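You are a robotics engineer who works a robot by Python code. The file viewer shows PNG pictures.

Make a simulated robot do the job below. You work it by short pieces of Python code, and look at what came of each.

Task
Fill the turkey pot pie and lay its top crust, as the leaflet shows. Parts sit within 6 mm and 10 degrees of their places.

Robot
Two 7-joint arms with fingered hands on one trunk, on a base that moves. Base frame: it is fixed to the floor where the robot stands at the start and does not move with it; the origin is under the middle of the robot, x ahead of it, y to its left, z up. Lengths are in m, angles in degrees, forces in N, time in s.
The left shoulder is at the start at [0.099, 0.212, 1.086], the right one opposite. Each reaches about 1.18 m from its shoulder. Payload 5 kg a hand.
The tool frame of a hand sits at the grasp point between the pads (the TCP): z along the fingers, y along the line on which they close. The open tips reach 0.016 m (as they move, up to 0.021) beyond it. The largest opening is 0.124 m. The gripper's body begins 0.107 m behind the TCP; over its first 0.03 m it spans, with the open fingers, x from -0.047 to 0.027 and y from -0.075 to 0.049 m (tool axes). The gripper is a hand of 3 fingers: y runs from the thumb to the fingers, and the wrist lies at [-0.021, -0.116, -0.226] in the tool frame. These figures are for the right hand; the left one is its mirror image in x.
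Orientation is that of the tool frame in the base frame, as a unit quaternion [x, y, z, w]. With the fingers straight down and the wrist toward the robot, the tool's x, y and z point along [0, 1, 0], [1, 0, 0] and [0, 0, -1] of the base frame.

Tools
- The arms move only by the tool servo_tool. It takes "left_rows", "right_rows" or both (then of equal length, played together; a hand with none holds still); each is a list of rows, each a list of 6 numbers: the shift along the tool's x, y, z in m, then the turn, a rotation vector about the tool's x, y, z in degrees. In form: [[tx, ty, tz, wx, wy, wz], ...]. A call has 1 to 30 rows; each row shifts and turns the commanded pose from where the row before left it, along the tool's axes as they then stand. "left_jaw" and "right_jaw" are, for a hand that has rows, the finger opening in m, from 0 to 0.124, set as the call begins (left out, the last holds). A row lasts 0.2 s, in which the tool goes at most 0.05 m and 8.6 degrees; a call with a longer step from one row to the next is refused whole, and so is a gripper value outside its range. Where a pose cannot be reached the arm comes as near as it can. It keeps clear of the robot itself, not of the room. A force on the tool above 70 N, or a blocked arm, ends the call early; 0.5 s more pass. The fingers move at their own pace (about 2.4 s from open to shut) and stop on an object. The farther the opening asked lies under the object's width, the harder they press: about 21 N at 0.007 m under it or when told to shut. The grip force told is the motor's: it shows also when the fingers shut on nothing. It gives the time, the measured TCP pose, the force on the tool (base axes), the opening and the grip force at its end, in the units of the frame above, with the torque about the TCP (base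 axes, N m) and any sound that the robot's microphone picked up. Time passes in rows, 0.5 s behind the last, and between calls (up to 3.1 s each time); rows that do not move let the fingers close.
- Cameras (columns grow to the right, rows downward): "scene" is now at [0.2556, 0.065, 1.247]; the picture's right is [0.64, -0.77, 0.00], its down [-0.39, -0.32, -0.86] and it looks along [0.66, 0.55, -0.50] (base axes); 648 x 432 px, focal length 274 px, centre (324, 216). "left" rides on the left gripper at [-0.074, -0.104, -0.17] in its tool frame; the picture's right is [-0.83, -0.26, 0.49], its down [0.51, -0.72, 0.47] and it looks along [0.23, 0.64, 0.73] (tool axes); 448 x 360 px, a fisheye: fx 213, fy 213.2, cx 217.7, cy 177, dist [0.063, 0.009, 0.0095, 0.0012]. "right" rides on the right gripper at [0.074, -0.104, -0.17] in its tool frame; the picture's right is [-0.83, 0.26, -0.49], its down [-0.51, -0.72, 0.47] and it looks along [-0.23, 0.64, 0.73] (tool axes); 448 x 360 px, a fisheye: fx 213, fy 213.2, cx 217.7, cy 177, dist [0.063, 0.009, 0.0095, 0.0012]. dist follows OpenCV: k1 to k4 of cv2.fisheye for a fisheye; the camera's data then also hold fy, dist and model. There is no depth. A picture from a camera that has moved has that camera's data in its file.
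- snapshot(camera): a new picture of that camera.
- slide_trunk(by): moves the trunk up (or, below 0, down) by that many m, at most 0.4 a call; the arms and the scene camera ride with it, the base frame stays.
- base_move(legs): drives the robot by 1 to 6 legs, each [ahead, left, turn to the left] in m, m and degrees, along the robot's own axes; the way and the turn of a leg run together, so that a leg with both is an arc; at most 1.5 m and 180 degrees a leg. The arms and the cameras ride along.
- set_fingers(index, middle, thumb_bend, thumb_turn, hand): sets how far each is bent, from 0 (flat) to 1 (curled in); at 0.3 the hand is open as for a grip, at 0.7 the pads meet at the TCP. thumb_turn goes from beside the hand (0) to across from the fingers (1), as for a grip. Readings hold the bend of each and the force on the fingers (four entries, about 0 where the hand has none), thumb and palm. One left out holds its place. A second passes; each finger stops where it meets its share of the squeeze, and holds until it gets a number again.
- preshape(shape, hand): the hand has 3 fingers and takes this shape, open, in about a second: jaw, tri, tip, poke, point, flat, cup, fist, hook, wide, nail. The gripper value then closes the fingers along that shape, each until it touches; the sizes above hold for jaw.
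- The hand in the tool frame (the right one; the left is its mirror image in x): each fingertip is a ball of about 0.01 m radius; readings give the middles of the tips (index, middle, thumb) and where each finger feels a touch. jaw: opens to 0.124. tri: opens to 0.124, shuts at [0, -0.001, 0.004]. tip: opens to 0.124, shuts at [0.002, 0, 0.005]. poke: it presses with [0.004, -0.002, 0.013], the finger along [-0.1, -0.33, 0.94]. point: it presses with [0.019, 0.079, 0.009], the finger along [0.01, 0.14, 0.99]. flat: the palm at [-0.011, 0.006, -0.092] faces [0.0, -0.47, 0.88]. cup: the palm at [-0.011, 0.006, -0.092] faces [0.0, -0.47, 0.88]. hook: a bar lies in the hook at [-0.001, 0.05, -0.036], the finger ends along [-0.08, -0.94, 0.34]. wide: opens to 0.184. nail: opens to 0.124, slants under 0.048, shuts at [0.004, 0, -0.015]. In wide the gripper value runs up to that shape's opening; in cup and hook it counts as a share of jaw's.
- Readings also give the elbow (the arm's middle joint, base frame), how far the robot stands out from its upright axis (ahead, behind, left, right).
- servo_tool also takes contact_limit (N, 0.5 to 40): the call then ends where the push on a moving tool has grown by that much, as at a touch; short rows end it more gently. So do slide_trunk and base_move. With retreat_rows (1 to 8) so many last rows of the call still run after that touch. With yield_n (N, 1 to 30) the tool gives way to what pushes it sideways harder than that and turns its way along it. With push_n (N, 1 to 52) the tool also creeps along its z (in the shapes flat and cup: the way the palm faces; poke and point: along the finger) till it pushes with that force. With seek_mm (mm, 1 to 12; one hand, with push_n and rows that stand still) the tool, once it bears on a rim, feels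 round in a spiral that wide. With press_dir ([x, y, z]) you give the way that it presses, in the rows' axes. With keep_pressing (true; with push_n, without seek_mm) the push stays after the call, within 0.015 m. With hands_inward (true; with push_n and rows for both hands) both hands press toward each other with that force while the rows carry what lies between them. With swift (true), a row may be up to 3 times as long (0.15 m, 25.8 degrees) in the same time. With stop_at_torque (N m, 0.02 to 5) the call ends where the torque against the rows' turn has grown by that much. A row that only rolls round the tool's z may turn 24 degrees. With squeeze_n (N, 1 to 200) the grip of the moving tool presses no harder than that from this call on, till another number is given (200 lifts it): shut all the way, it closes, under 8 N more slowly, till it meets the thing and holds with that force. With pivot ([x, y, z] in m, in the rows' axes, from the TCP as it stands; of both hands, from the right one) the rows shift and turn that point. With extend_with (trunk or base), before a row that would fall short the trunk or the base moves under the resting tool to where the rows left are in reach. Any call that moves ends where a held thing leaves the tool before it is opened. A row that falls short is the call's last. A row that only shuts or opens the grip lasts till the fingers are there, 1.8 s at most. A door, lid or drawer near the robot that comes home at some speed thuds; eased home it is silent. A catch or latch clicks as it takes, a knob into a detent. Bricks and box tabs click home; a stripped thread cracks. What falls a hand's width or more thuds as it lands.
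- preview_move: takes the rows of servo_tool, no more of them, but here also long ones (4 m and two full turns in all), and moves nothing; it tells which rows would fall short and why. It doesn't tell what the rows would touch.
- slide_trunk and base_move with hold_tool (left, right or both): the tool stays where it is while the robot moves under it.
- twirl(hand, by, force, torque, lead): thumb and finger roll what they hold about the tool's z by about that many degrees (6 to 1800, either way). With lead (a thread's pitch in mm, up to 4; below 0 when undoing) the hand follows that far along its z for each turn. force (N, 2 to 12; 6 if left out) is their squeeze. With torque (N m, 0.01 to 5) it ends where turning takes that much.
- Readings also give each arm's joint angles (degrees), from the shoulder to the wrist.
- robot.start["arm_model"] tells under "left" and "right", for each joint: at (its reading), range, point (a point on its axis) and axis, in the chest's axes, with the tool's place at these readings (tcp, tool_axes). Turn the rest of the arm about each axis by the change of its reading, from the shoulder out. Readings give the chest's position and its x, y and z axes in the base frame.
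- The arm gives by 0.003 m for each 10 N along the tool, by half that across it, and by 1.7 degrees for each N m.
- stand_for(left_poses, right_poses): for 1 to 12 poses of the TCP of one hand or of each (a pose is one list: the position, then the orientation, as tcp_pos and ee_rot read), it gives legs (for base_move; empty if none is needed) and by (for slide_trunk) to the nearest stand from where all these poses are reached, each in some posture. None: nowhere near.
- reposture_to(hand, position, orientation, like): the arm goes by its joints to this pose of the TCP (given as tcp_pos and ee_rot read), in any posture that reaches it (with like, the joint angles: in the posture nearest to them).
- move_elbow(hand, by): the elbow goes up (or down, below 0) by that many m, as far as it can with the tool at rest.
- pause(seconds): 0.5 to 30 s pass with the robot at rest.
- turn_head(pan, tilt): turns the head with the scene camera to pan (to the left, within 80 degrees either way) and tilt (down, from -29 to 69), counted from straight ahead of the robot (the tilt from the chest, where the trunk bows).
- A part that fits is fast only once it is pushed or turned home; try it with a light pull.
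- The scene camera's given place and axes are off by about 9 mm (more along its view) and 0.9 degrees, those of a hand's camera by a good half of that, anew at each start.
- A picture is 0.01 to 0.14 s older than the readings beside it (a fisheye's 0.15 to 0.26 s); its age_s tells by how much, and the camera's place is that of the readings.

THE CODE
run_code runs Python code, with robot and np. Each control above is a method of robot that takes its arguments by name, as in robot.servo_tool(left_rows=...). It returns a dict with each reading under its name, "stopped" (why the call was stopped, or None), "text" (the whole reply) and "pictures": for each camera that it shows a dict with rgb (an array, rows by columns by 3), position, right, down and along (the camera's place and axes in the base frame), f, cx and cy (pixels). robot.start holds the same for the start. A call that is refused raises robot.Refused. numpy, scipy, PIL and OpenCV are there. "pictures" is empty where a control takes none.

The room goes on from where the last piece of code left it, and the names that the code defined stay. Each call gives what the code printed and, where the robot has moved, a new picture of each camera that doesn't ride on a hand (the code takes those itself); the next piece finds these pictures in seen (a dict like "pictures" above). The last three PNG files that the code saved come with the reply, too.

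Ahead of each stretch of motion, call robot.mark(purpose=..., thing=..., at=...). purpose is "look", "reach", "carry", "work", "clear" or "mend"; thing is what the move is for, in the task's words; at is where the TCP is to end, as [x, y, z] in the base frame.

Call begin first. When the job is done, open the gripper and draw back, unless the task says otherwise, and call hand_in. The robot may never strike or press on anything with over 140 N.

Request:
begin()

```text
The code runs in /workdir/runs/start0.
time: 0.0
left_tcp_pos: [0.4249, 0.5905, 1.1253]
left_ee_rot: [0.707, 0.707, -0.001, 0.001]
left_wrist_force: [-0.5, 1.3, -1.2]
left_ft_torque: [0.0, -0.02, -0.02]
left_grip_width: 0.1235
left_gripper_force: 0.0
left_shape: jaw
left_bend: [0.3, 0.3, 0.3, 0.97]
left_finger forces: [0.0, 0.0, 0.1, 0.0, 0.0, 0.0]
left_fingertips: [[-0.0091, 0.0716, 0.0042], [0.0162, 0.0712, 0.0042], [-0.0002, -0.072, 0.0018]]
left_joint angles: [20.2, 72.6, 72.6, 120.0, 90.0, -111.0, 14.3]
left_elbow: [0.0798, 0.6777, 0.9779]
right_tcp_pos: [0.5978, 0.0662, 1.0872]
right_ee_rot: [0.707, 0.707, 0.0, 0.0]
right_wrist_force: [0.6, 0.1, 0.9]
right_ft_torque: [0.01, -0.01, 0.0]
right_grip_width: 0.1238
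right_gripper_force: 0.1
right_shape: jaw
right_bend: [0.3, 0.3, 0.3, 0.97]
right_finger forces: [0.0, 0.0, 0.0, 0.0, 0.0, 0.0]
right_fingertips: [[0.0092, 0.0709, 0.0047], [-0.0171, 0.0725, 0.0048], [-0.0006, -0.0722, 0.0028]]
right_joint angles: [131.6, 21.7, -63.9, 121.4, 69.9, -115.2, 88.4]
right_elbow: [0.5529, -0.3594, 1.1472]
trunk travel left (down, up): [-0.275, 0.288]
robot x, y, heading: [0.0001, -0.0006, 0.3]
stands out: [0.693, 0.297, 0.752, 0.443]
chest position: [0.0848, -0.0011, 1.0968]
chest axes: [[0.8074, 0.0, -0.59], [0.0, 1.0, 0.0], [0.59, 0.0, 0.8074]]
head pan, tilt: [39.9, 30.3]
at 0 s; pictures: scene
```

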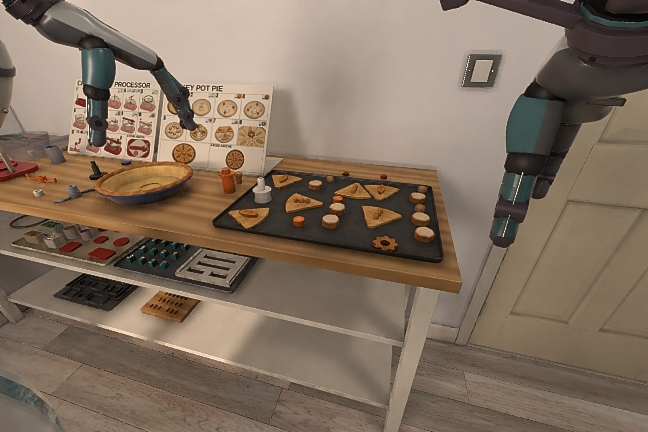

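```python
import numpy as np, cv2, os
from PIL import Image
print(robot.start.keys())
print(robot.start['text'] if 'text' in robot.start else '')
print(robot.start['arm_model'])
def save(p,name,scale=1,crop=None):
    im=p['rgb'] if isinstance(p,dict) else p
    if crop: im=im[crop[1]:crop[3],crop[0]:crop[2]]
    im=cv2.resize(np.ascontiguousarray(im),None,fx=scale,fy=scale,interpolation=cv2.INTER_CUBIC)
    Image.fromarray(im).save(name)
s=robot.snapshot(camera='scene'); print({k:v for k,v in s['pictures']['scene'].items() if k!='rgb'})
S0=s['pictures']['scene']
l=robot.snapshot(camera='left')['pictures']['left']; print({k:v for k,v in l.items() if k!='rgb'})
r=robot.snapshot(camera='right')['pictures']['right']
L0,R0=l,r
save(S0,'a.png',5,(140,70,300,190)); save(l,'b.png',2.5); save(r,'c.png',2.5)
```

```text
dict_keys(['stopped', 'text', 'time', 'left_tcp_pos', 'left_ee_rot', 'left_wrist_force', 'left_ft_torque', 'left_grip_width', 'left_gripper_force', 'left_shape', 'left_bend', 'left_finger forces', 'left_fingertips', 'left_joint angles', 'left_elbow', 'right_tcp_pos', 'right_ee_rot', 'right_wrist_force', 'right_ft_torque', 'right_grip_width', 'right_gripper_force', 'right_shape', 'right_bend', 'right_finger forces', 'right_fingertips', 'right_joint angles', 'right_elbow', 'trunk travel left (down, up)', 'robot x, y, heading', 'stands out', 'chest position', 'chest axes', 'head pan, tilt', 'pictures', 'arm_model'])
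time: 0.0
left_tcp_pos: [0.4249, 0.5905, 1.1253]
left_ee_rot: [0.707, 0.707, -0.001, 0.001]
left_wrist_force: [-0.5, 1.3, -1.2]
left_ft_torque: [0.0, -0.02, -0.02]
left_grip_width: 0.1235
left_gripper_force: 0.0
left_shape: jaw
left_bend: [0.3, 0.3, 0.3, 0.97]
left_finger forces: [0.0, 0.0, 0.1, 0.0, 0.0, 0.0]
left_fingertips: [[-0.0091, 0.0716, 0.0042], [0.0162, 0.0712, 0.0042], [-0.0002, -0.072, 0.0018]]
left_joint angles: [20.2, 72.6, 72.6, 120.0, 90.0, -111.0, 14.3]
left_elbow: [0.0798, 0.6777, 0.9779]
right_tcp_pos: [0.5978, 0.0662, 1.0872]
right_ee_rot: [0.707, 0.707, 0.0, 0.0]
right_wrist_force: [0.6, 0.1, 0.9]
right_ft_torque: [0.01, -0.01, 0.0]
right_grip_width: 0.1238
right_gripper_force: 0.1
right_shape: jaw
right_bend: [0.3, 0.3, 0.3, 0.97]
right_finger forces: [0.0, 0.0, 0.0, 0.0, 0.0, 0.0]
right_fingertips: [[0.0092, 0.0709, 0.0047], [-0.0171, 0.0725, 0.0048], [-0.0006, -0.0722, 0.0028]]
right_joint angles: [131.6, 21.7, -63.9, 121.4, 69.9, -115.2, 88.4]
right_elbow: [0.5529, -0.3594, 1.1472]
trunk travel left (down, up): [-0.275, 0.288]
robot x, y, heading: [0.0001, -0.0006, 0.3]
stands out: [0.693, 0.297, 0.752, 0.443]
chest position: [0.0848, -0.0011, 1.0968]
chest axes: [[0.8074, 0.0, -0.59], [0.0, 1.0, 0.0], [0.59, 0.0, 0.8074]]
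head pan, tilt: [39.9, 30.3]
{'left': {'at': [20.2, 72.63, 72.62, 120.01, 89.96, -111.0, 14.3], 'range': [[-66.0, 170.0], [-23.0, 147.0], [-147.0, 147.0], [2.0, 144.0], [-164.0, 164.0], [-115.0, 115.0], [-172.0, 172.0]], 'point': [[0.02, 0.1279, 0.0], [0.02, 0.2117, 0.0], [0.0348, 0.3487, -0.0402], [0.0681, 0.6785, -0.0997], [0.0592, 0.6808, 0.0459], [0.0349, 0.6115, 0.337], [0.0875, 0.6115, 0.3211]], 'axis': [[0.0, -1.0, 0.0], [0.9385, 0.0, 0.3453], [-0.1031, -0.9544, 0.2802], [0.9941, -0.0892, 0.0619], [0.0811, 0.2306, -0.9697], [-0.0716, -0.969, -0.2364], [-0.9571, 0.0001, 0.2896]], 'slides': [False, False, False, False, False, False, False], 'tcp': [0.2614, 0.5902, 0.2233], 'tool_axes': [[0.0001, 1.0, 0.0001], [0.8073, -0.0001, 0.5901], [0.5901, 0.0, -0.8073]]}, 'right': {'at': [131.58, 21.71, -63.9, 121.41, 69.93, -115.17, 88.39], 'range': [[-66.0, 170.0], [-23.0, 147.0], [-147.0, 147.0], [2.0, 144.0], [-164.0, 164.0], [-115.0, 115.0], [-172.0, 172.0]], 'point': [[0.02, -0.128, 0.0], [0.02, -0.2117, 0.0], [0.1197, -0.2648, 0.0885], [0.3509, -0.3587, 0.3147], [0.315, -0.2266, 0.3647], [0.1951, 0.0451, 0.4091], [0.2477, 0.0451, 0.3931]], 'axis': [[0.0, -1.0, 0.0], [0.6636, 0.0, -0.7481], [0.695, -0.3699, 0.6166], [-0.7177, -0.4087, 0.5638], [-0.3993, 0.9048, 0.1477], [0.2896, -0.0283, 0.9567], [0.9571, -0.0003, -0.2897]], 'slides': [False, False, False, False, False, False, False], 'tcp': [0.4216, 0.0664, 0.2953], 'tool_axes': [[0.0004, 1.0, 0.0002], [0.8074, -0.0004, 0.59], [0.59, -0.0001, -0.8074]]}}
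{'position': array([0.2556, 0.065 , 1.247 ]), 'right': array([ 0.6413, -0.7673,  0.    ]), 'down': array([-0.3873, -0.3237, -0.8632]), 'along': array([ 0.6623,  0.5536, -0.5048]), 'f': 273.8, 'cx': 324.0, 'cy': 216.0, 'age_s': 0.029}
{'position': array([0.321 , 0.5167, 1.2959]), 'right': array([-0.2604, -0.83  , -0.4933]), 'down': array([-0.7226,  0.5065, -0.4705]), 'along': array([ 0.6403,  0.234 , -0.7316]), 'f': 213.0, 'cx': 217.7, 'cy': 177.0, 'fy': 213.2, 'dist': array([0.063 , 0.009 , 0.0095, 0.0012]), 'model': 'fisheye', 'age_s': 0.193}
at 0 s; pictures: a.png, b.png, c.png
```

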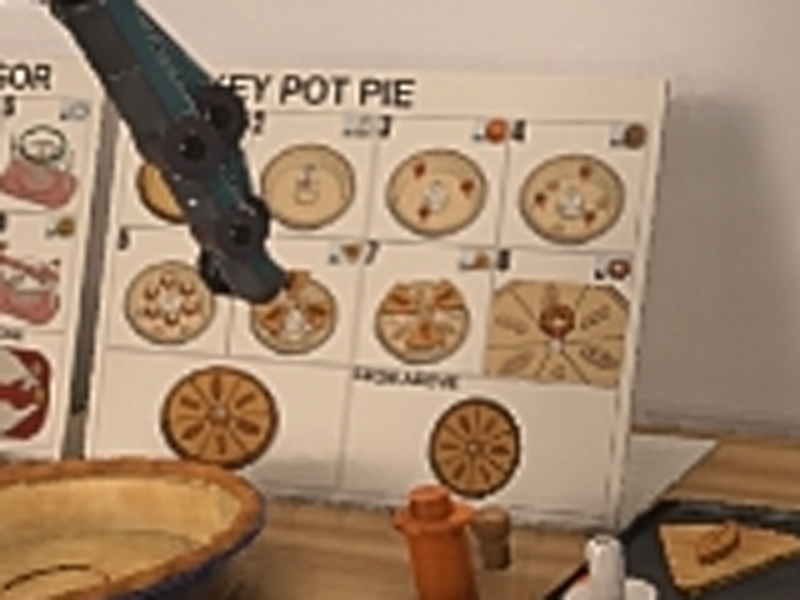

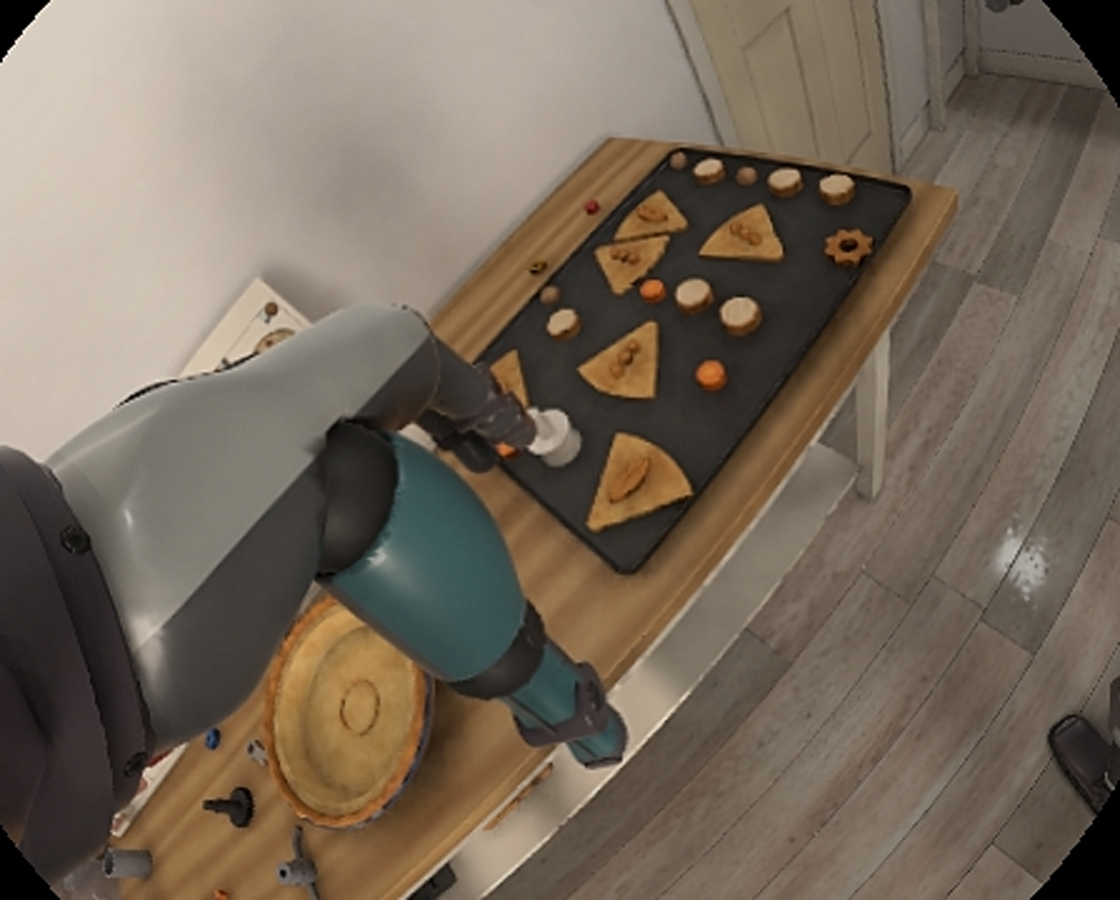

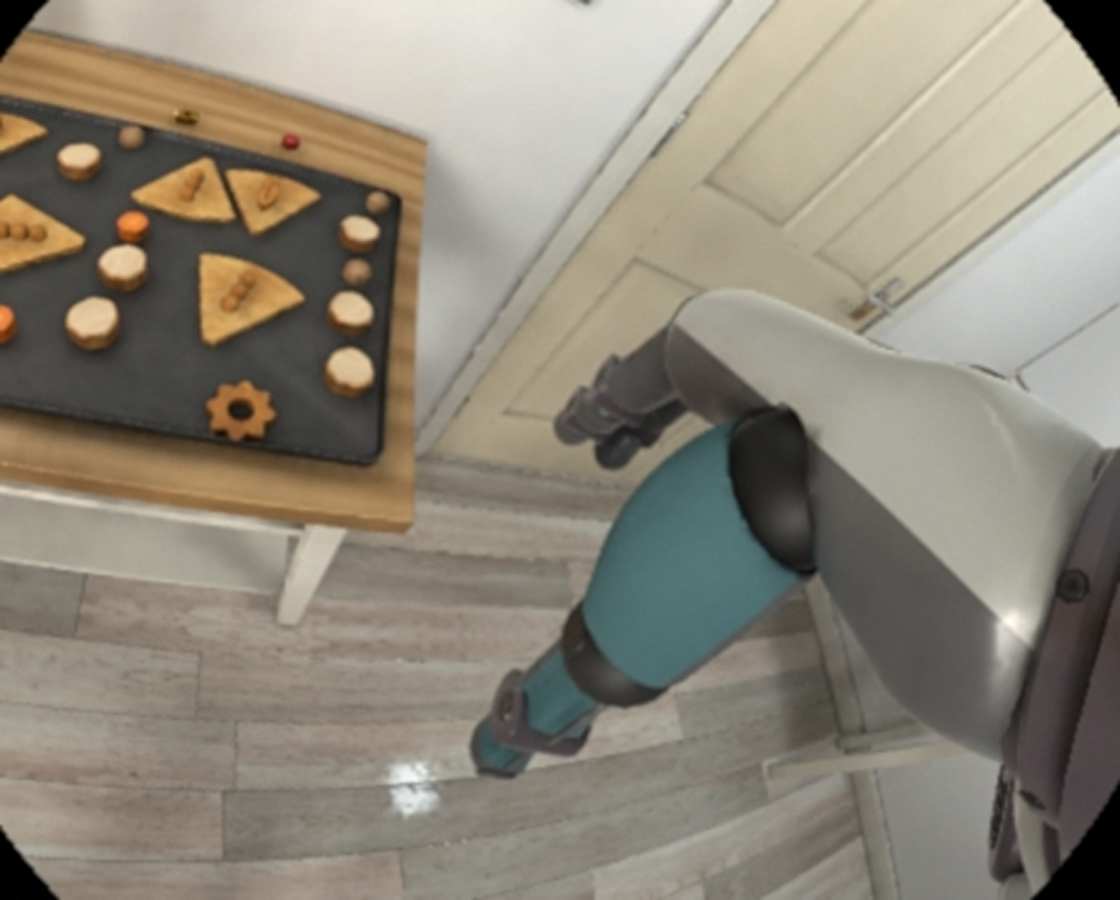

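```python
from scipy.spatial.transform import Rotation as Rot
from scipy.optimize import least_squares
def ray(p,u,v):
    if p.get('model')=='fisheye':
        K=np.array([[p['f'],0,p['cx']],[0,p['fy'],p['cy']],[0,0,1.]])
        x=(u-p['cx'])/p['f']; y=(v-p['cy'])/p['fy']; rd=np.hypot(x,y); th=rd
        k=p['dist']
        for _ in range(30):
            g=th*(1+k[0]*th**2+k[1]*th**4+k[2]*th**6+k[3]*th**8)-rd
            dg=1+3*k[0]*th**2+5*k[1]*th**4+7*k[2]*th**6+9*k[3]*th**8
            th-=g/dg
        d=np.array([np.sin(th)*x/max(rd,1e-9),np.sin(th)*y/max(rd,1e-9),np.cos(th)])
    else:
        d=np.array([(u-p['cx'])/p['f'],(v-p['cy'])/p['f'],1.])
    d=d[0]*p['right']+d[1]*p['down']+d[2]*p['along']
    return d/np.linalg.norm(d)
def proj(p,X):
    X=np.atleast_2d(X)-p['position']
    c=np.stack([X@p['right'],X@p['down'],X@p['along']],1)
    if p.get('model')=='fisheye':
        r=np.hypot(c[:,0],c[:,1]); th=np.arctan2(r,c[:,2]); k=p['dist']
        td=th*(1+k[0]*th**2+k[1]*th**4+k[2]*th**6+k[3]*th**8)
        return np.stack([p['cx']+p['f']*td*c[:,0]/r,p['cy']+p['fy']*td*c[:,1]/r],1)
    return np.stack([p['cx']+p['f']*c[:,0]/c[:,2],p['cy']+p['f']*c[:,1]/c[:,2]],1)
def onz(p,u,v,z):
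    d=ray(p,u,v); return p['position']+d*(z-p['position'][2])/d[2]
def tri(obs):
    A=np.zeros((3,3));b=np.zeros(3)
    for p,u,v in obs:
        d=ray(p,u,v); M=np.eye(3)-np.outer(d,d); A+=M; b+=M@p['position']
    X=np.linalg.solve(A,b)
    return X,[np.round(proj(p,X)[0]-[u,v],1) for p,u,v in obs]
np.set_printoptions(precision=4,suppress=True,linewidth=150)
print('gear',tri([(S0,385,243),(L0,848/2.5,246/2.5),(R0,240/2.5,410/2.5)]))
print('corner',tri([(S0,461,281),(L0,957/2.5,192/2.5),(R0,412/2.5,518/2.5)]))
print('corner2',tri([(S0,437,170),(L0,609/2.5,138/2.5),(R0,427/2.5,140/2.5)]))
print('dish',tri([(S0,150,188),(L0,360/2.5,707/2.5)]))
save(S0,'a.png',4,(200,150,470,300));save(S0,'b.png',4,(0,60,280,230))
```

```text
gear (array([0.6894, 0.2656, 0.8975]), [array([-1.8,  5.8]), array([ 1. , -3.1]), array([-1.2, -5. ])])
corner (array([0.6901, 0.1104, 0.884 ]), [array([-2.4,  6.9]), array([ 0.9, -4. ]), array([-1.7, -4.2])])
corner2 (array([1.2118, 0.3477, 0.8825]), [array([-1.6,  4.6]), array([ 0.1, -2. ]), array([ 0.2, -2.8])])
dish (array([0.4839, 0.9065, 0.9204]), [array([-0.8,  0.4]), array([-0.2, -0.9])])
at 0 s; pictures: a.png, b.png
```

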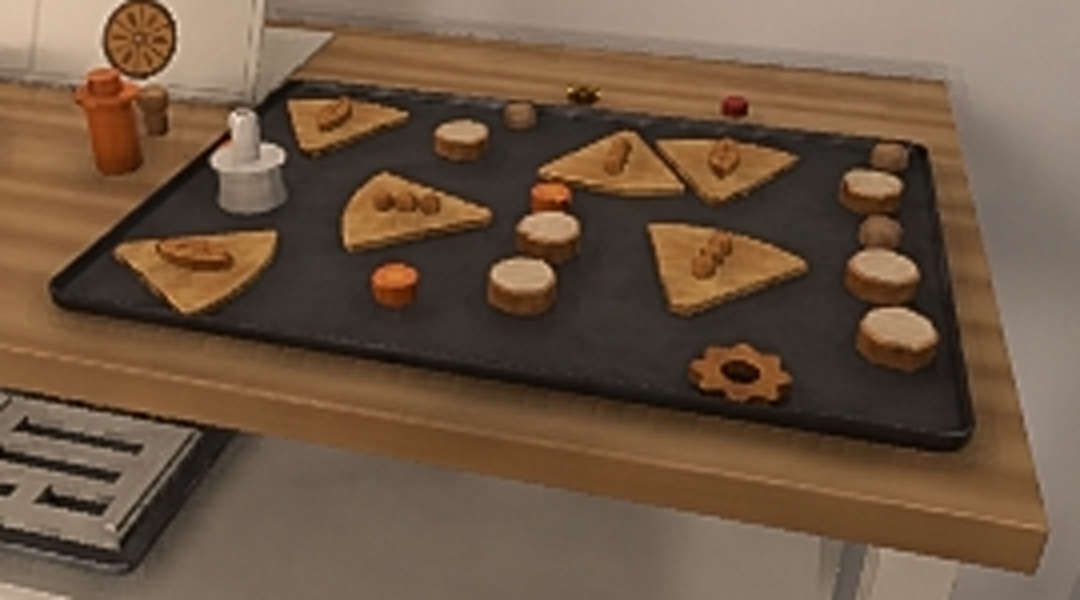

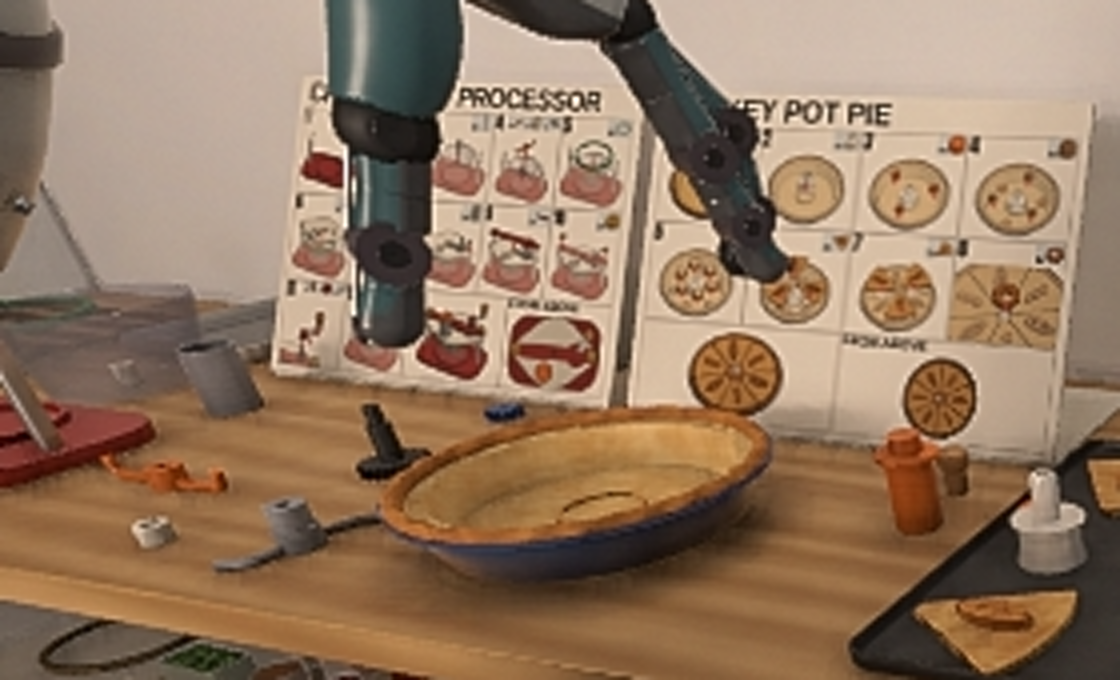

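```python
for nm,(u,v) in dict(e0=(957,192),e1=(700,575),e2=(610,690),e3=(400,895),c2=(609,138),tray_nl=(625,572),tray_nr=(912,187),tray_fr=(675,148),dishc=(360,707),funnel=(558,448)).items():
    print(nm,onz(L0,u/2.5,v/2.5,0.885))
for nm,(u,v) in dict(e0=(461,281),e1=(200,236),e2=(0,202),leafR=(264,175),leafL=(157,162),tray_nl=(213,224),tray_nr=(442,262),dishc=(150,190),pusher=(229,191)).items():
    print(nm,onz(S0,u,v+5,0.885))
```

```text
e0 [0.6787 0.1255 0.885 ]
e1 [0.4741 0.5627 0.885 ]
e2 [0.42   0.6666 0.885 ]
e3 [0.3027 0.9258 0.885 ]
c2 [1.1893 0.3563 0.885 ]
tray_nl [0.5077 0.6194 0.885 ]
tray_nr [0.7187 0.1539 0.885 ]
tray_fr [1.0411 0.3015 0.885 ]
dishc [0.4966 0.9431 0.885 ]
funnel [0.6644 0.6361 0.885 ]
e0 [0.6968 0.1084 0.885 ]
e1 [0.4643 0.6056 0.885 ]
e2 [0.1919 1.1836 0.885 ]
leafR [0.7854 0.7721 0.885 ]
leafL [0.6074 1.1805 0.885 ]
tray_nl [0.5102 0.6283 0.885 ]
tray_nr [0.7269 0.1534 0.885 ]
dishc [0.4904 0.9449 0.885 ]
pusher [0.6392 0.7562 0.885 ]
at 0 s; pictures: none, as the robot has not moved
```

```python
AM=robot.start['arm_model']
def fk(hand,q,chest_p,chest_ax,allpts=False):
    m=AM[hand]; R=np.eye(3); t=np.zeros(3); pts=[]
    for i in range(7):
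        a=np.array(m['axis'][i]); a=a/np.linalg.norm(a); p=np.array(m['point'][i])
        pts.append(R@p+t)
        Ri=Rot.from_rotvec(a*np.radians(q[i]-m['at'][i])).as_matrix()
        t=R@(p-Ri@p)+t; R=R@Ri
    P=R@np.array(m['tcp'])+t; T=R@np.array(m['tool_axes']).T
    C=np.array(chest_ax).T
    if allpts: return C@P+chest_p, C@T, np.array(pts)@C.T+chest_p
    return C@P+chest_p, C@T
st=robot.start
print(fk('right',st['right_joint angles'],np.array(st['chest position']),st['chest axes'],True))
def Rdown(yaw):
    # yaw: heading of tool y axis (thumb->fingers), deg
    c,s=np.cos(np.radians(yaw)),np.sin(np.radians(yaw))
    return np.array([[-s,c,0],[c,s,0],[0,0,-1.]]).T
def ik(hand,P,T,chest_p,chest_ax,q0,w=0.002):
    rg=np.array(AM[hand]['range']); q0=np.clip(q0,rg[:,0]+1,rg[:,1]-1); mid=rg.mean(1); half=(rg[:,1]-rg[:,0])/2
    def f(q):
        p,t=fk(hand,q,chest_p,chest_ax)
        return np.r_[(p-P)*10,Rot.from_matrix(t@T.T).as_rotvec()*2,0.02*((q-mid)/half)**3,w*(q-q0)/60]
    r=least_squares(f,q0,bounds=(rg[:,0],rg[:,1]))
    return r.x,np.linalg.norm(r.fun[:6])
TH=25.5; O=np.array([0.685,0.12]); U=np.array([np.cos(np.radians(TH)),np.sin(np.radians(TH))]); V=np.array([-U[1],U[0]])
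cp=np.array(st['chest position']); ca=st['chest axes']
for hand in ['right','left']:
  for (sd,sl) in [(-0.45,0.62),(-0.45,0.75)] if hand=='right' else [(-0.45,0.62)]:
    print(hand,sd,sl)
    for (d,l) in [(0.17,0.815),(0.1,0.08),(0.37,0.06),(0.1,0.47),(0.36,0.47)]:
        out=[]
        for yaw in [-90,-60,-30,0,30,60,90,120]:
            q,e=ik(hand,np.array([d-sd,l-sl,0.92]),Rdown(yaw),cp,ca,np.array([60,50,-50,100,70,-90,30.]) if hand=='right' else np.array(st['left_joint angles']))
            rg=np.array(AM[hand]['range']); mg=np.min(np.minimum(q-rg[:,0],rg[:,1]-q))
            out.append('%d:%s'%(yaw,'%.0f'%mg if e<0.02 else 'X'))
        print('  ',d,l,out)
```

```text
(array([0.5996, 0.0653, 1.0867]), array([[ 0.0011,  1.    ,  0.0007],
       [ 1.    , -0.001 , -0.0003],
       [-0.0002,  0.0007, -1.    ]]), array([[ 0.1009, -0.1291,  1.085 ],
       [ 0.1009, -0.2128,  1.085 ],
       [ 0.2337, -0.2659,  1.0977],
       [ 0.5538, -0.3597,  1.144 ],
       [ 0.5543, -0.2276,  1.2056],
       [ 0.4836,  0.0441,  1.3122],
       [ 0.5167,  0.044 ,  1.2682]]))
right -0.45 0.62
   0.17 0.815 ['-90:0', '-60:11', '-30:15', '0:22', '30:27', '60:31', '90:39', '120:36']
   0.1 0.08 ['-90:0', '-60:13', '-30:13', '0:18', '30:27', '60:37', '90:25', '120:7']
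   0.37 0.06 ['-90:8', '-60:20', '-30:35', '0:46', '30:42', '60:29', '90:12', '120:0']
   0.1 0.47 ['-90:0', '-60:6', '-30:1', '0:X', '30:1', '60:9', '90:17', '120:25']
   0.36 0.47 ['-90:8', '-60:12', '-30:20', '0:33', '30:40', '60:43', '90:33', '120:19']
right -0.45 0.75
   0.17 0.815 ['-90:0', '-60:12', '-30:15', '0:18', '30:17', '60:22', '90:31', '120:34']
   0.1 0.08 ['-90:28', '-60:25', '-30:27', '0:34', '30:42', '60:36', '90:14', '120:0']
   0.37 0.06 ['-90:14', '-60:27', '-30:41', '0:46', '30:37', '60:19', '90:X', '120:X']
   0.1 0.47 ['-90:0', '-60:1', '-30:X', '0:X', '30:5', '60:13', '90:22', '120:24']
   0.36 0.47 ['-90:6', '-60:12', '-30:23', '0:37', '30:43', '60:40', '90:28', '120:14']
left -0.45 0.62
   0.17 0.815 ['-90:29', '-60:19', '-30:12', '0:7', '30:9', '60:8', '90:2', '120:X']
   0.1 0.08 ['-90:X', '-60:X', '-30:X', '0:X', '30:X', '60:X', '90:X', '120:X']
   0.37 0.06 ['-90:X', '-60:X', '-30:X', '0:X', '30:X', '60:X', '90:X', '120:X']
   0.1 0.47 ['-90:X', '-60:X', '-30:X', '0:X', '30:X', '60:X', '90:X', '120:X']
   0.36 0.47 ['-90:X', '-60:X', '-30:X', '0:X', '30:X', '60:X', '90:X', '120:X']
at 0 s; pictures: none, as the robot has not moved
```

```python
robot.mark(purpose='look',thing='the floor on the way to the table',at=[0.5978,0.0662,1.0872])
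r=robot.turn_head(pan=75,tilt=50)
print(r['text'])
```

```text
time: 1.4
left_tcp_pos: [0.425, 0.5904, 1.1253]
left_ee_rot: [0.707, 0.707, -0.001, 0.001]
left_wrist_force: [-0.3, 0.6, 0.6]
left_ft_torque: [0.0, -0.01, 0.0]
left_grip_width: 0.1235
left_gripper_force: 0.1
left_shape: jaw
left_bend: [0.3, 0.3, 0.3, 0.97]
left_finger forces: [0.1, 0.1, 0.0, 0.0, 0.0, 0.0]
left_fingertips: [[-0.0091, 0.0716, 0.0042], [0.0162, 0.0712, 0.0042], [-0.0002, -0.072, 0.0018]]
left_joint angles: [20.2, 72.6, 72.6, 120.0, 90.0, -111.0, 14.3]
left_elbow: [0.0798, 0.6777, 0.9779]
right_tcp_pos: [0.5978, 0.0662, 1.0872]
right_ee_rot: [0.707, 0.707, 0.0, 0.0]
right_wrist_force: [0.2, -0.2, 0.5]
right_ft_torque: [0.04, -0.03, 0.03]
right_grip_width: 0.1235
right_gripper_force: 0.1
right_shape: jaw
right_bend: [0.3, 0.3, 0.3, 0.97]
right_finger forces: [0.0, 0.0, 0.0, 0.0, 0.1, 0.1]
right_fingertips: [[0.0092, 0.0709, 0.0047], [-0.0171, 0.0725, 0.0048], [-0.0006, -0.0722, 0.0028]]
right_joint angles: [131.6, 21.7, -63.9, 121.4, 69.9, -115.2, 88.4]
right_elbow: [0.5529, -0.3594, 1.1472]
trunk travel left (down, up): [-0.275, 0.288]
robot x, y, heading: [0.0001, -0.0006, 0.3]
stands out: [0.693, 0.297, 0.752, 0.443]
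chest position: [0.0848, -0.0011, 1.0968]
chest axes: [[0.8074, 0.0, -0.59], [0.0, 1.0, 0.0], [0.59, 0.0, 0.8074]]
head pan, tilt: [74.9, 50.0]
at 1 s; pictures: scene
```

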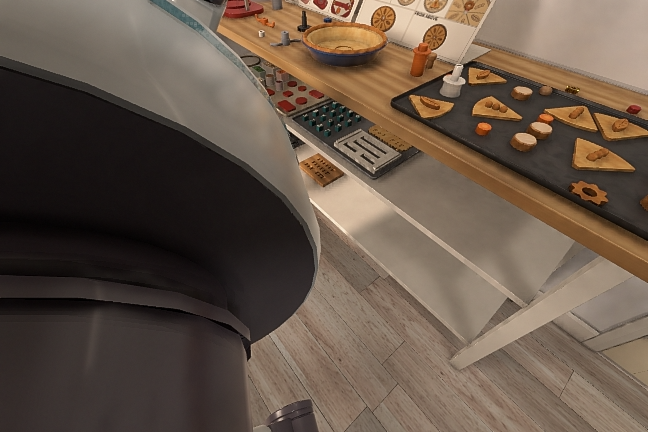

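```python
tgt=O-0.48*U+0.62*V; th=25.2
a=np.radians(0.3+th/2); sc=np.sin(np.radians(th/2))/np.radians(th/2)
leg=[(tgt[0]*np.cos(a)+tgt[1]*np.sin(a))/sc,(-tgt[0]*np.sin(a)+tgt[1]*np.cos(a))/sc,th]
print(tgt,leg)
end=tgt+0.598*U+0.066*V
robot.mark(purpose='reach',thing='the pie dish and the tray of parts',at=[end[0],end[1],1.087])
r=robot.base_move(legs=[leg]); print(r['stopped'],r['robot x, y, heading'],r['right_tcp_pos'],r['left_tcp_pos'])
robot.mark(purpose='look',thing='the leaflet',at=list(r['right_tcp_pos']))
r=robot.turn_head(pan=0,tilt=30); print(r['text'])
S1=robot.snapshot(camera='scene')['pictures']['scene']
L1=robot.snapshot(camera='left')['pictures']['left']
R1=robot.snapshot(camera='right')['pictures']['right']
save(S1,'a.png',2);save(L1,'b.png',2.5);save(R1,'c.png',2.5)
```

```text
[-0.0152  0.473 ] [np.float64(0.09154869298378301), np.float64(0.4681690617514592), 25.2]
None [-0.0156, 0.4762, 25.2] [0.4971, 0.7902, 1.088] [0.1187, 1.1917, 1.1247]
time: 8.3
left_tcp_pos: [0.1189, 1.1914, 1.1249]
left_ee_rot: [0.536, 0.844, 0.0, 0.0]
left_wrist_force: [-0.4, 0.4, -1.1]
left_ft_torque: [-0.02, 0.01, -0.01]
left_grip_width: 0.1235
left_gripper_force: 0.0
left_shape: jaw
left_bend: [0.3, 0.3, 0.3, 0.97]
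left_finger forces: [0.0, 0.1, 0.0, 0.1, 0.1, 0.1]
left_fingertips: [[-0.0091, 0.0716, 0.0042], [0.0162, 0.0712, 0.0042], [-0.0002, -0.072, 0.0018]]
left_joint angles: [20.2, 72.6, 72.6, 120.0, 90.0, -111.0, 14.3]
left_elbow: [-0.2351, 1.1221, 0.9794]
right_tcp_pos: [0.4972, 0.7899, 1.0881]
right_ee_rot: [0.537, 0.844, -0.001, 0.001]
right_wrist_force: [-0.1, -0.1, 0.2]
right_ft_torque: [0.0, 0.0, 0.02]
right_grip_width: 0.1235
right_gripper_force: 0.1
right_shape: jaw
right_bend: [0.3, 0.3, 0.3, 0.97]
right_finger forces: [0.1, 0.0, 0.1, 0.0, 0.1, 0.0]
right_fingertips: [[0.0092, 0.0709, 0.0047], [-0.0171, 0.0725, 0.0048], [-0.0006, -0.0722, 0.0028]]
right_joint angles: [131.6, 21.7, -63.9, 121.4, 69.9, -115.2, 88.4]
right_elbow: [0.636, 0.3841, 1.1446]
trunk travel left (down, up): [-0.275, 0.288]
robot x, y, heading: [-0.0156, 0.4763, 25.2]
stands out: [0.693, 0.297, 0.752, 0.443]
chest position: [0.0593, 0.5119, 1.0988]
chest axes: [[0.7307, 0.3433, -0.59], [-0.4252, 0.9051, 0.0], [0.534, 0.2509, 0.8074]]
head pan, tilt: [-0.1, 30.1]
at 8 s; pictures: scene, a.png, b.png, c.png
```

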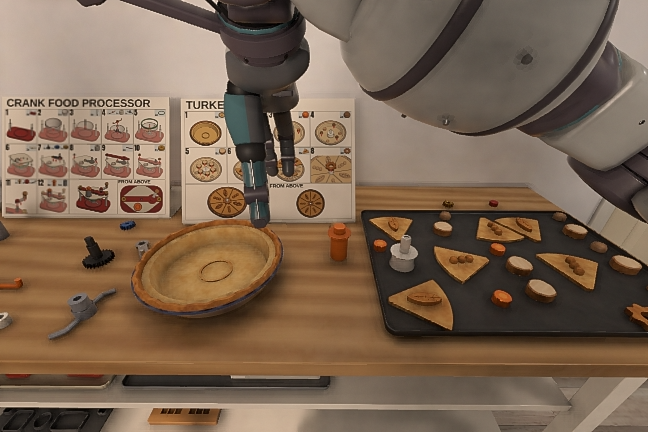

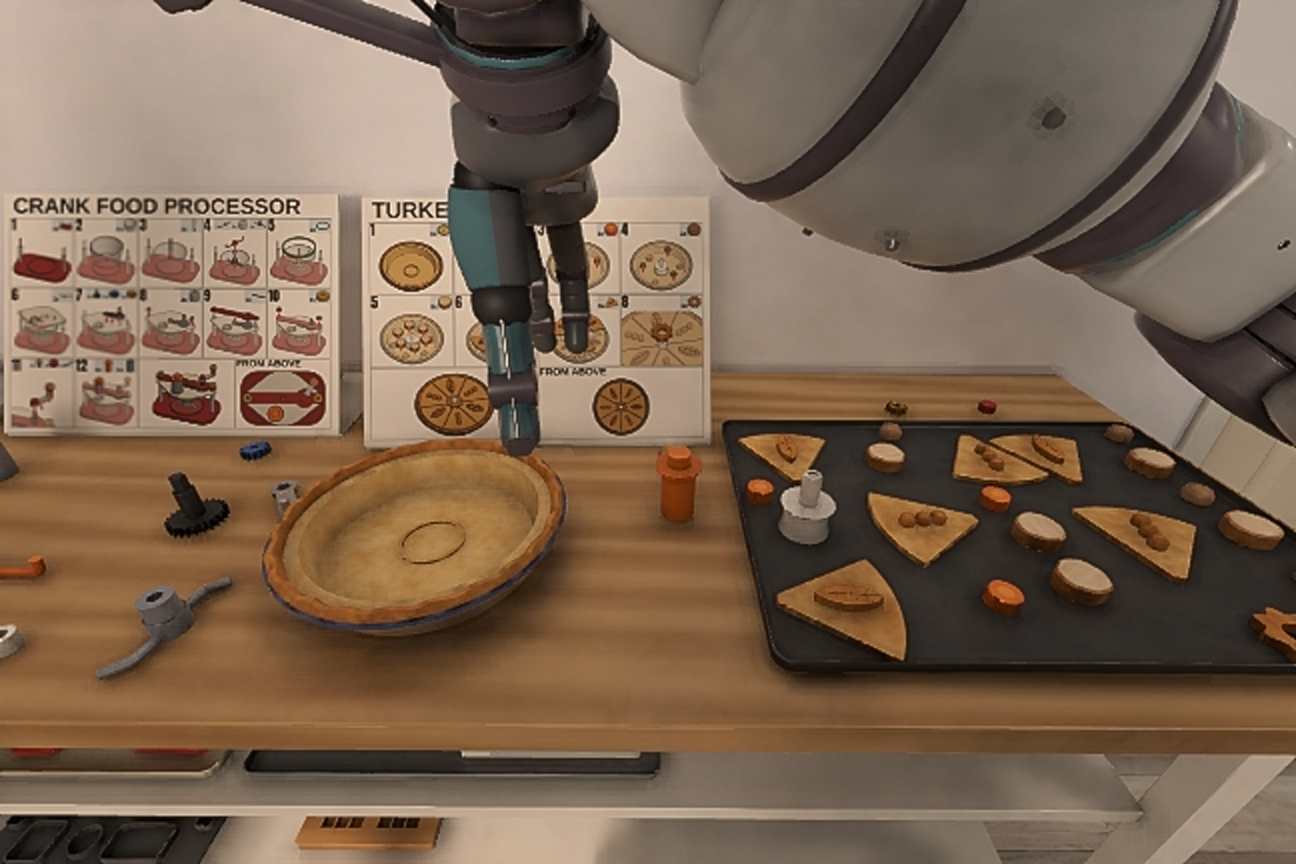

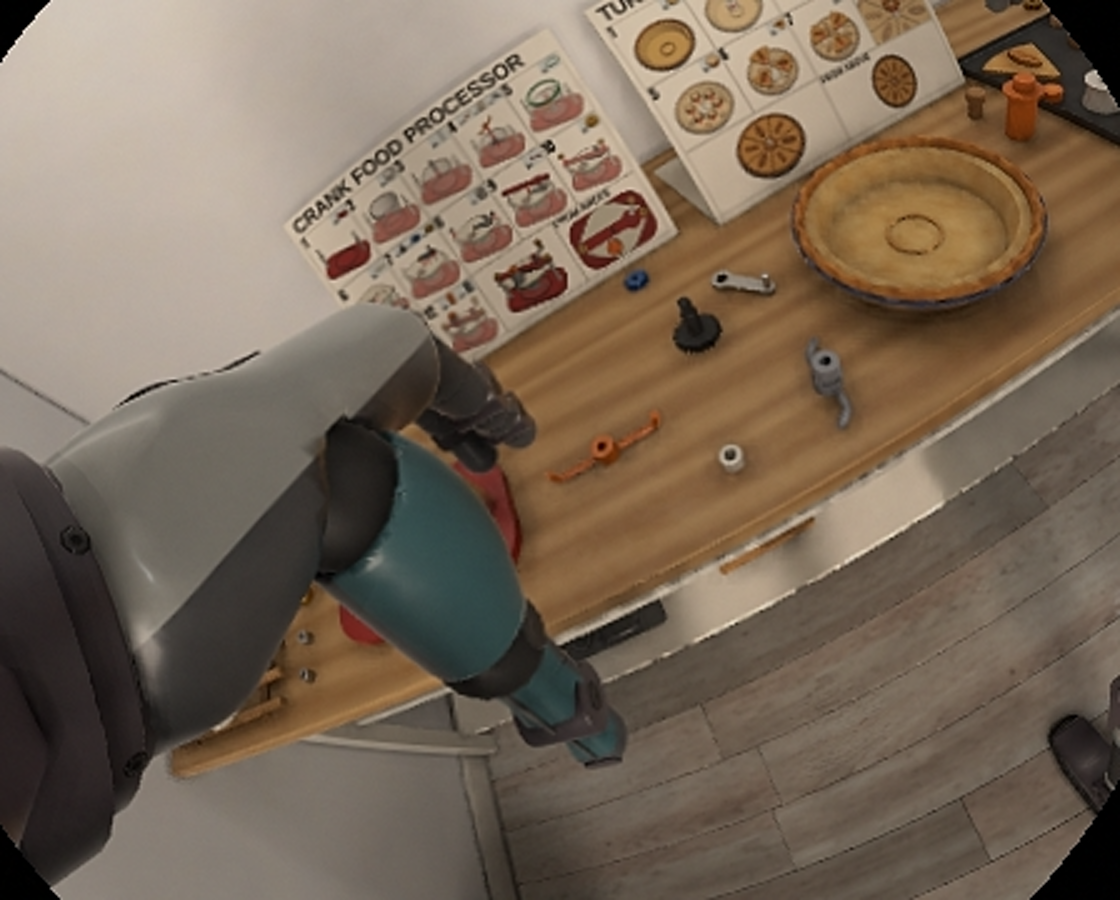

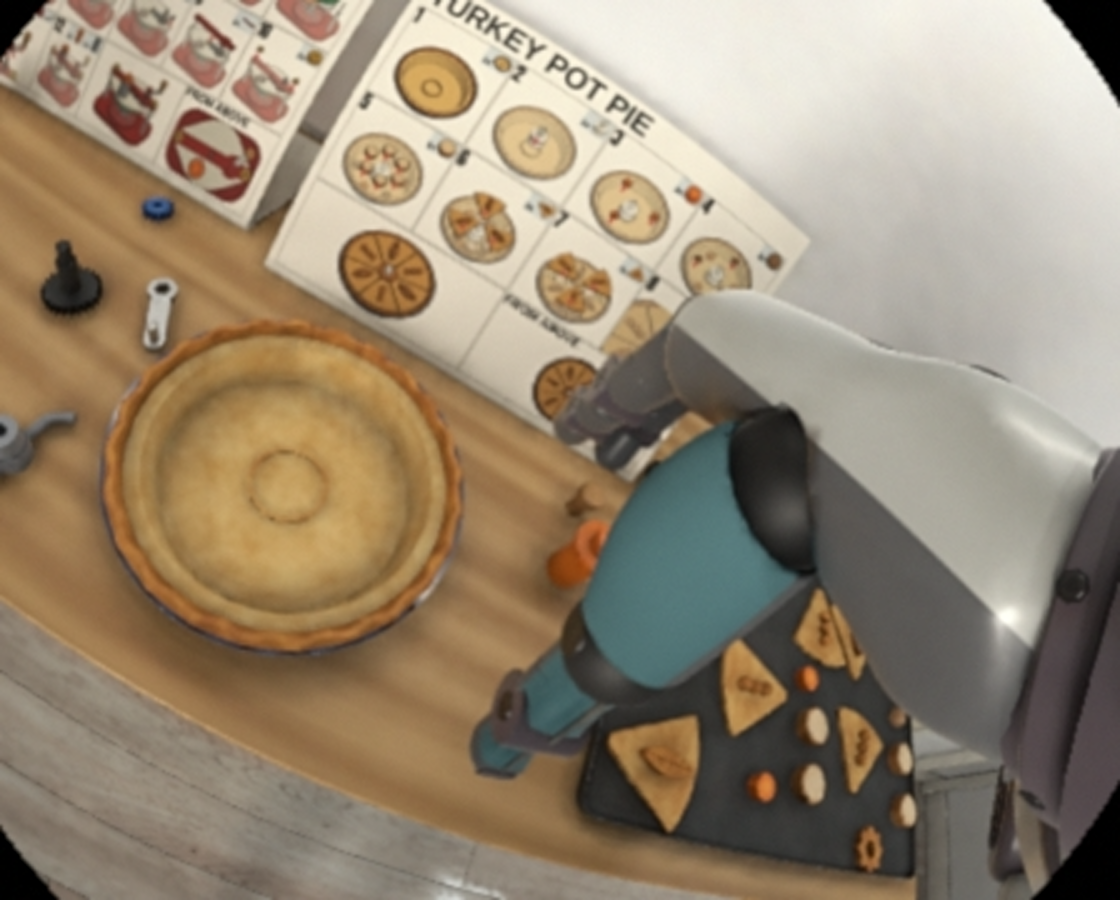

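```python
import pickle
HD=25.2; BO=np.array([-0.0156,0.4763,0.0]); RB=Rot.from_euler('z',HD,degrees=True).as_matrix()
def toW(X): return (np.asarray(X)-BO)@RB
def toB(X): return np.asarray(X)@RB.T+BO
def camW(p,name):
    q=dict(p); q['position']=toW(p['position'])
    for k in ('right','down','along'): q[k]=np.asarray(p[k])@RB
    q['name']=name
    return q
PICS={}
for k,p,n in [('S0',S0,'scene'),('L0',L0,'left'),('R0',R0,'right'),('S1',S1,'scene'),('L1',L1,'left'),('R1',R1,'right')]:
    PICS[k]=camW(p,n)
def grid(p,name,crop,scale,step=10,marks=None):
    im=p['rgb'][crop[1]:crop[3],crop[0]:crop[2]]
    im=cv2.resize(np.ascontiguousarray(im),None,fx=scale,fy=scale,interpolation=cv2.INTER_CUBIC)
    if marks is not None:
        for u,v in marks:
            cv2.circle(im,(int(round((u-crop[0]+0.5)*scale-0.5)),int(round((v-crop[1]+0.5)*scale-0.5))),1,(0,255,0),-1)
    Image.fromarray(im).save(name)
P=PICS
BL,e=tri([(P['S1'],364/2,447/2),(P['R1'],266/2.5,265/2.5),(P['L1'],720/2.5,222/2.5)]);print(BL,e)
TL,e=tri([(P['S1'],362/2,197/2),(P['L1'],585/2.5,14/2.5)]);print(TL,e)
TR,e=tri([(P['S1'],711/2,197/2),(P['R1'],810/2.5,240/2.5),(P['S0'],273.5,85.5)]);print(TR,e)
BR,e=tri([(P['S1'],711/2,443/2),(P['L1'],963/2.5,82/2.5),(P['S0'],264,175)]);print(BR,e)
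print(tri([(P['S1'],434/2,542/2),(P['L1'],914/2.5,234/2.5),(P['R1'],289/2.5,486/2.5),(P['L0'],360/2.5,707/2.5)]))
def top(p,z,x0,x1,y0,y1,res=0.0007):
    xs=np.arange(x1,x0,-res); ys=np.arange(y1,y0,-res)
    X,Y=np.meshgrid(xs,ys,indexing='ij')
    uv=proj(p,np.stack([X.ravel(),Y.ravel(),np.full(X.size,z)],1)).reshape(X.shape+(2,)).astype(np.float32)
    return cv2.remap(np.ascontiguousarray(p['rgb']),uv[...,0],uv[...,1],cv2.INTER_CUBIC)
Image.fromarray(np.vstack([top(P[k],0.89,0.48,0.95,-0.65,0.4,0.001) for k in ('S1','L0')])).save('a.png')
Image.fromarray(np.vstack([top(P[k],0.89,0.48,0.95,-0.65,0.4,0.001) for k in ('R0','R1')])).save('b.png')
```

```text
[0.8346 0.3402 0.8903] [array([-0. ,  5.4]), array([ 0.1, -4.3]), array([ 0.6, -2. ])]
[0.9871 0.3434 1.1489] [array([0.1, 6. ]), array([-1.8, -4.4])]
[ 0.983  -0.0758  1.1565] [array([-0.6,  2.8]), array([ 4.8, -3.3]), array([-0.4,  2.4])]
[ 0.8515 -0.0737  0.8921] [array([-2.2,  2.9]), array([-0.7, -5.3]), array([-0.1,  3. ])]
(array([0.6602, 0.1994, 0.8921]), [array([-1.3,  7.9]), array([ 1.4, -2.9]), array([-0.6, -5. ]), array([-0.7, -0.9])])
at 8 s; pictures: a.png, b.png
```

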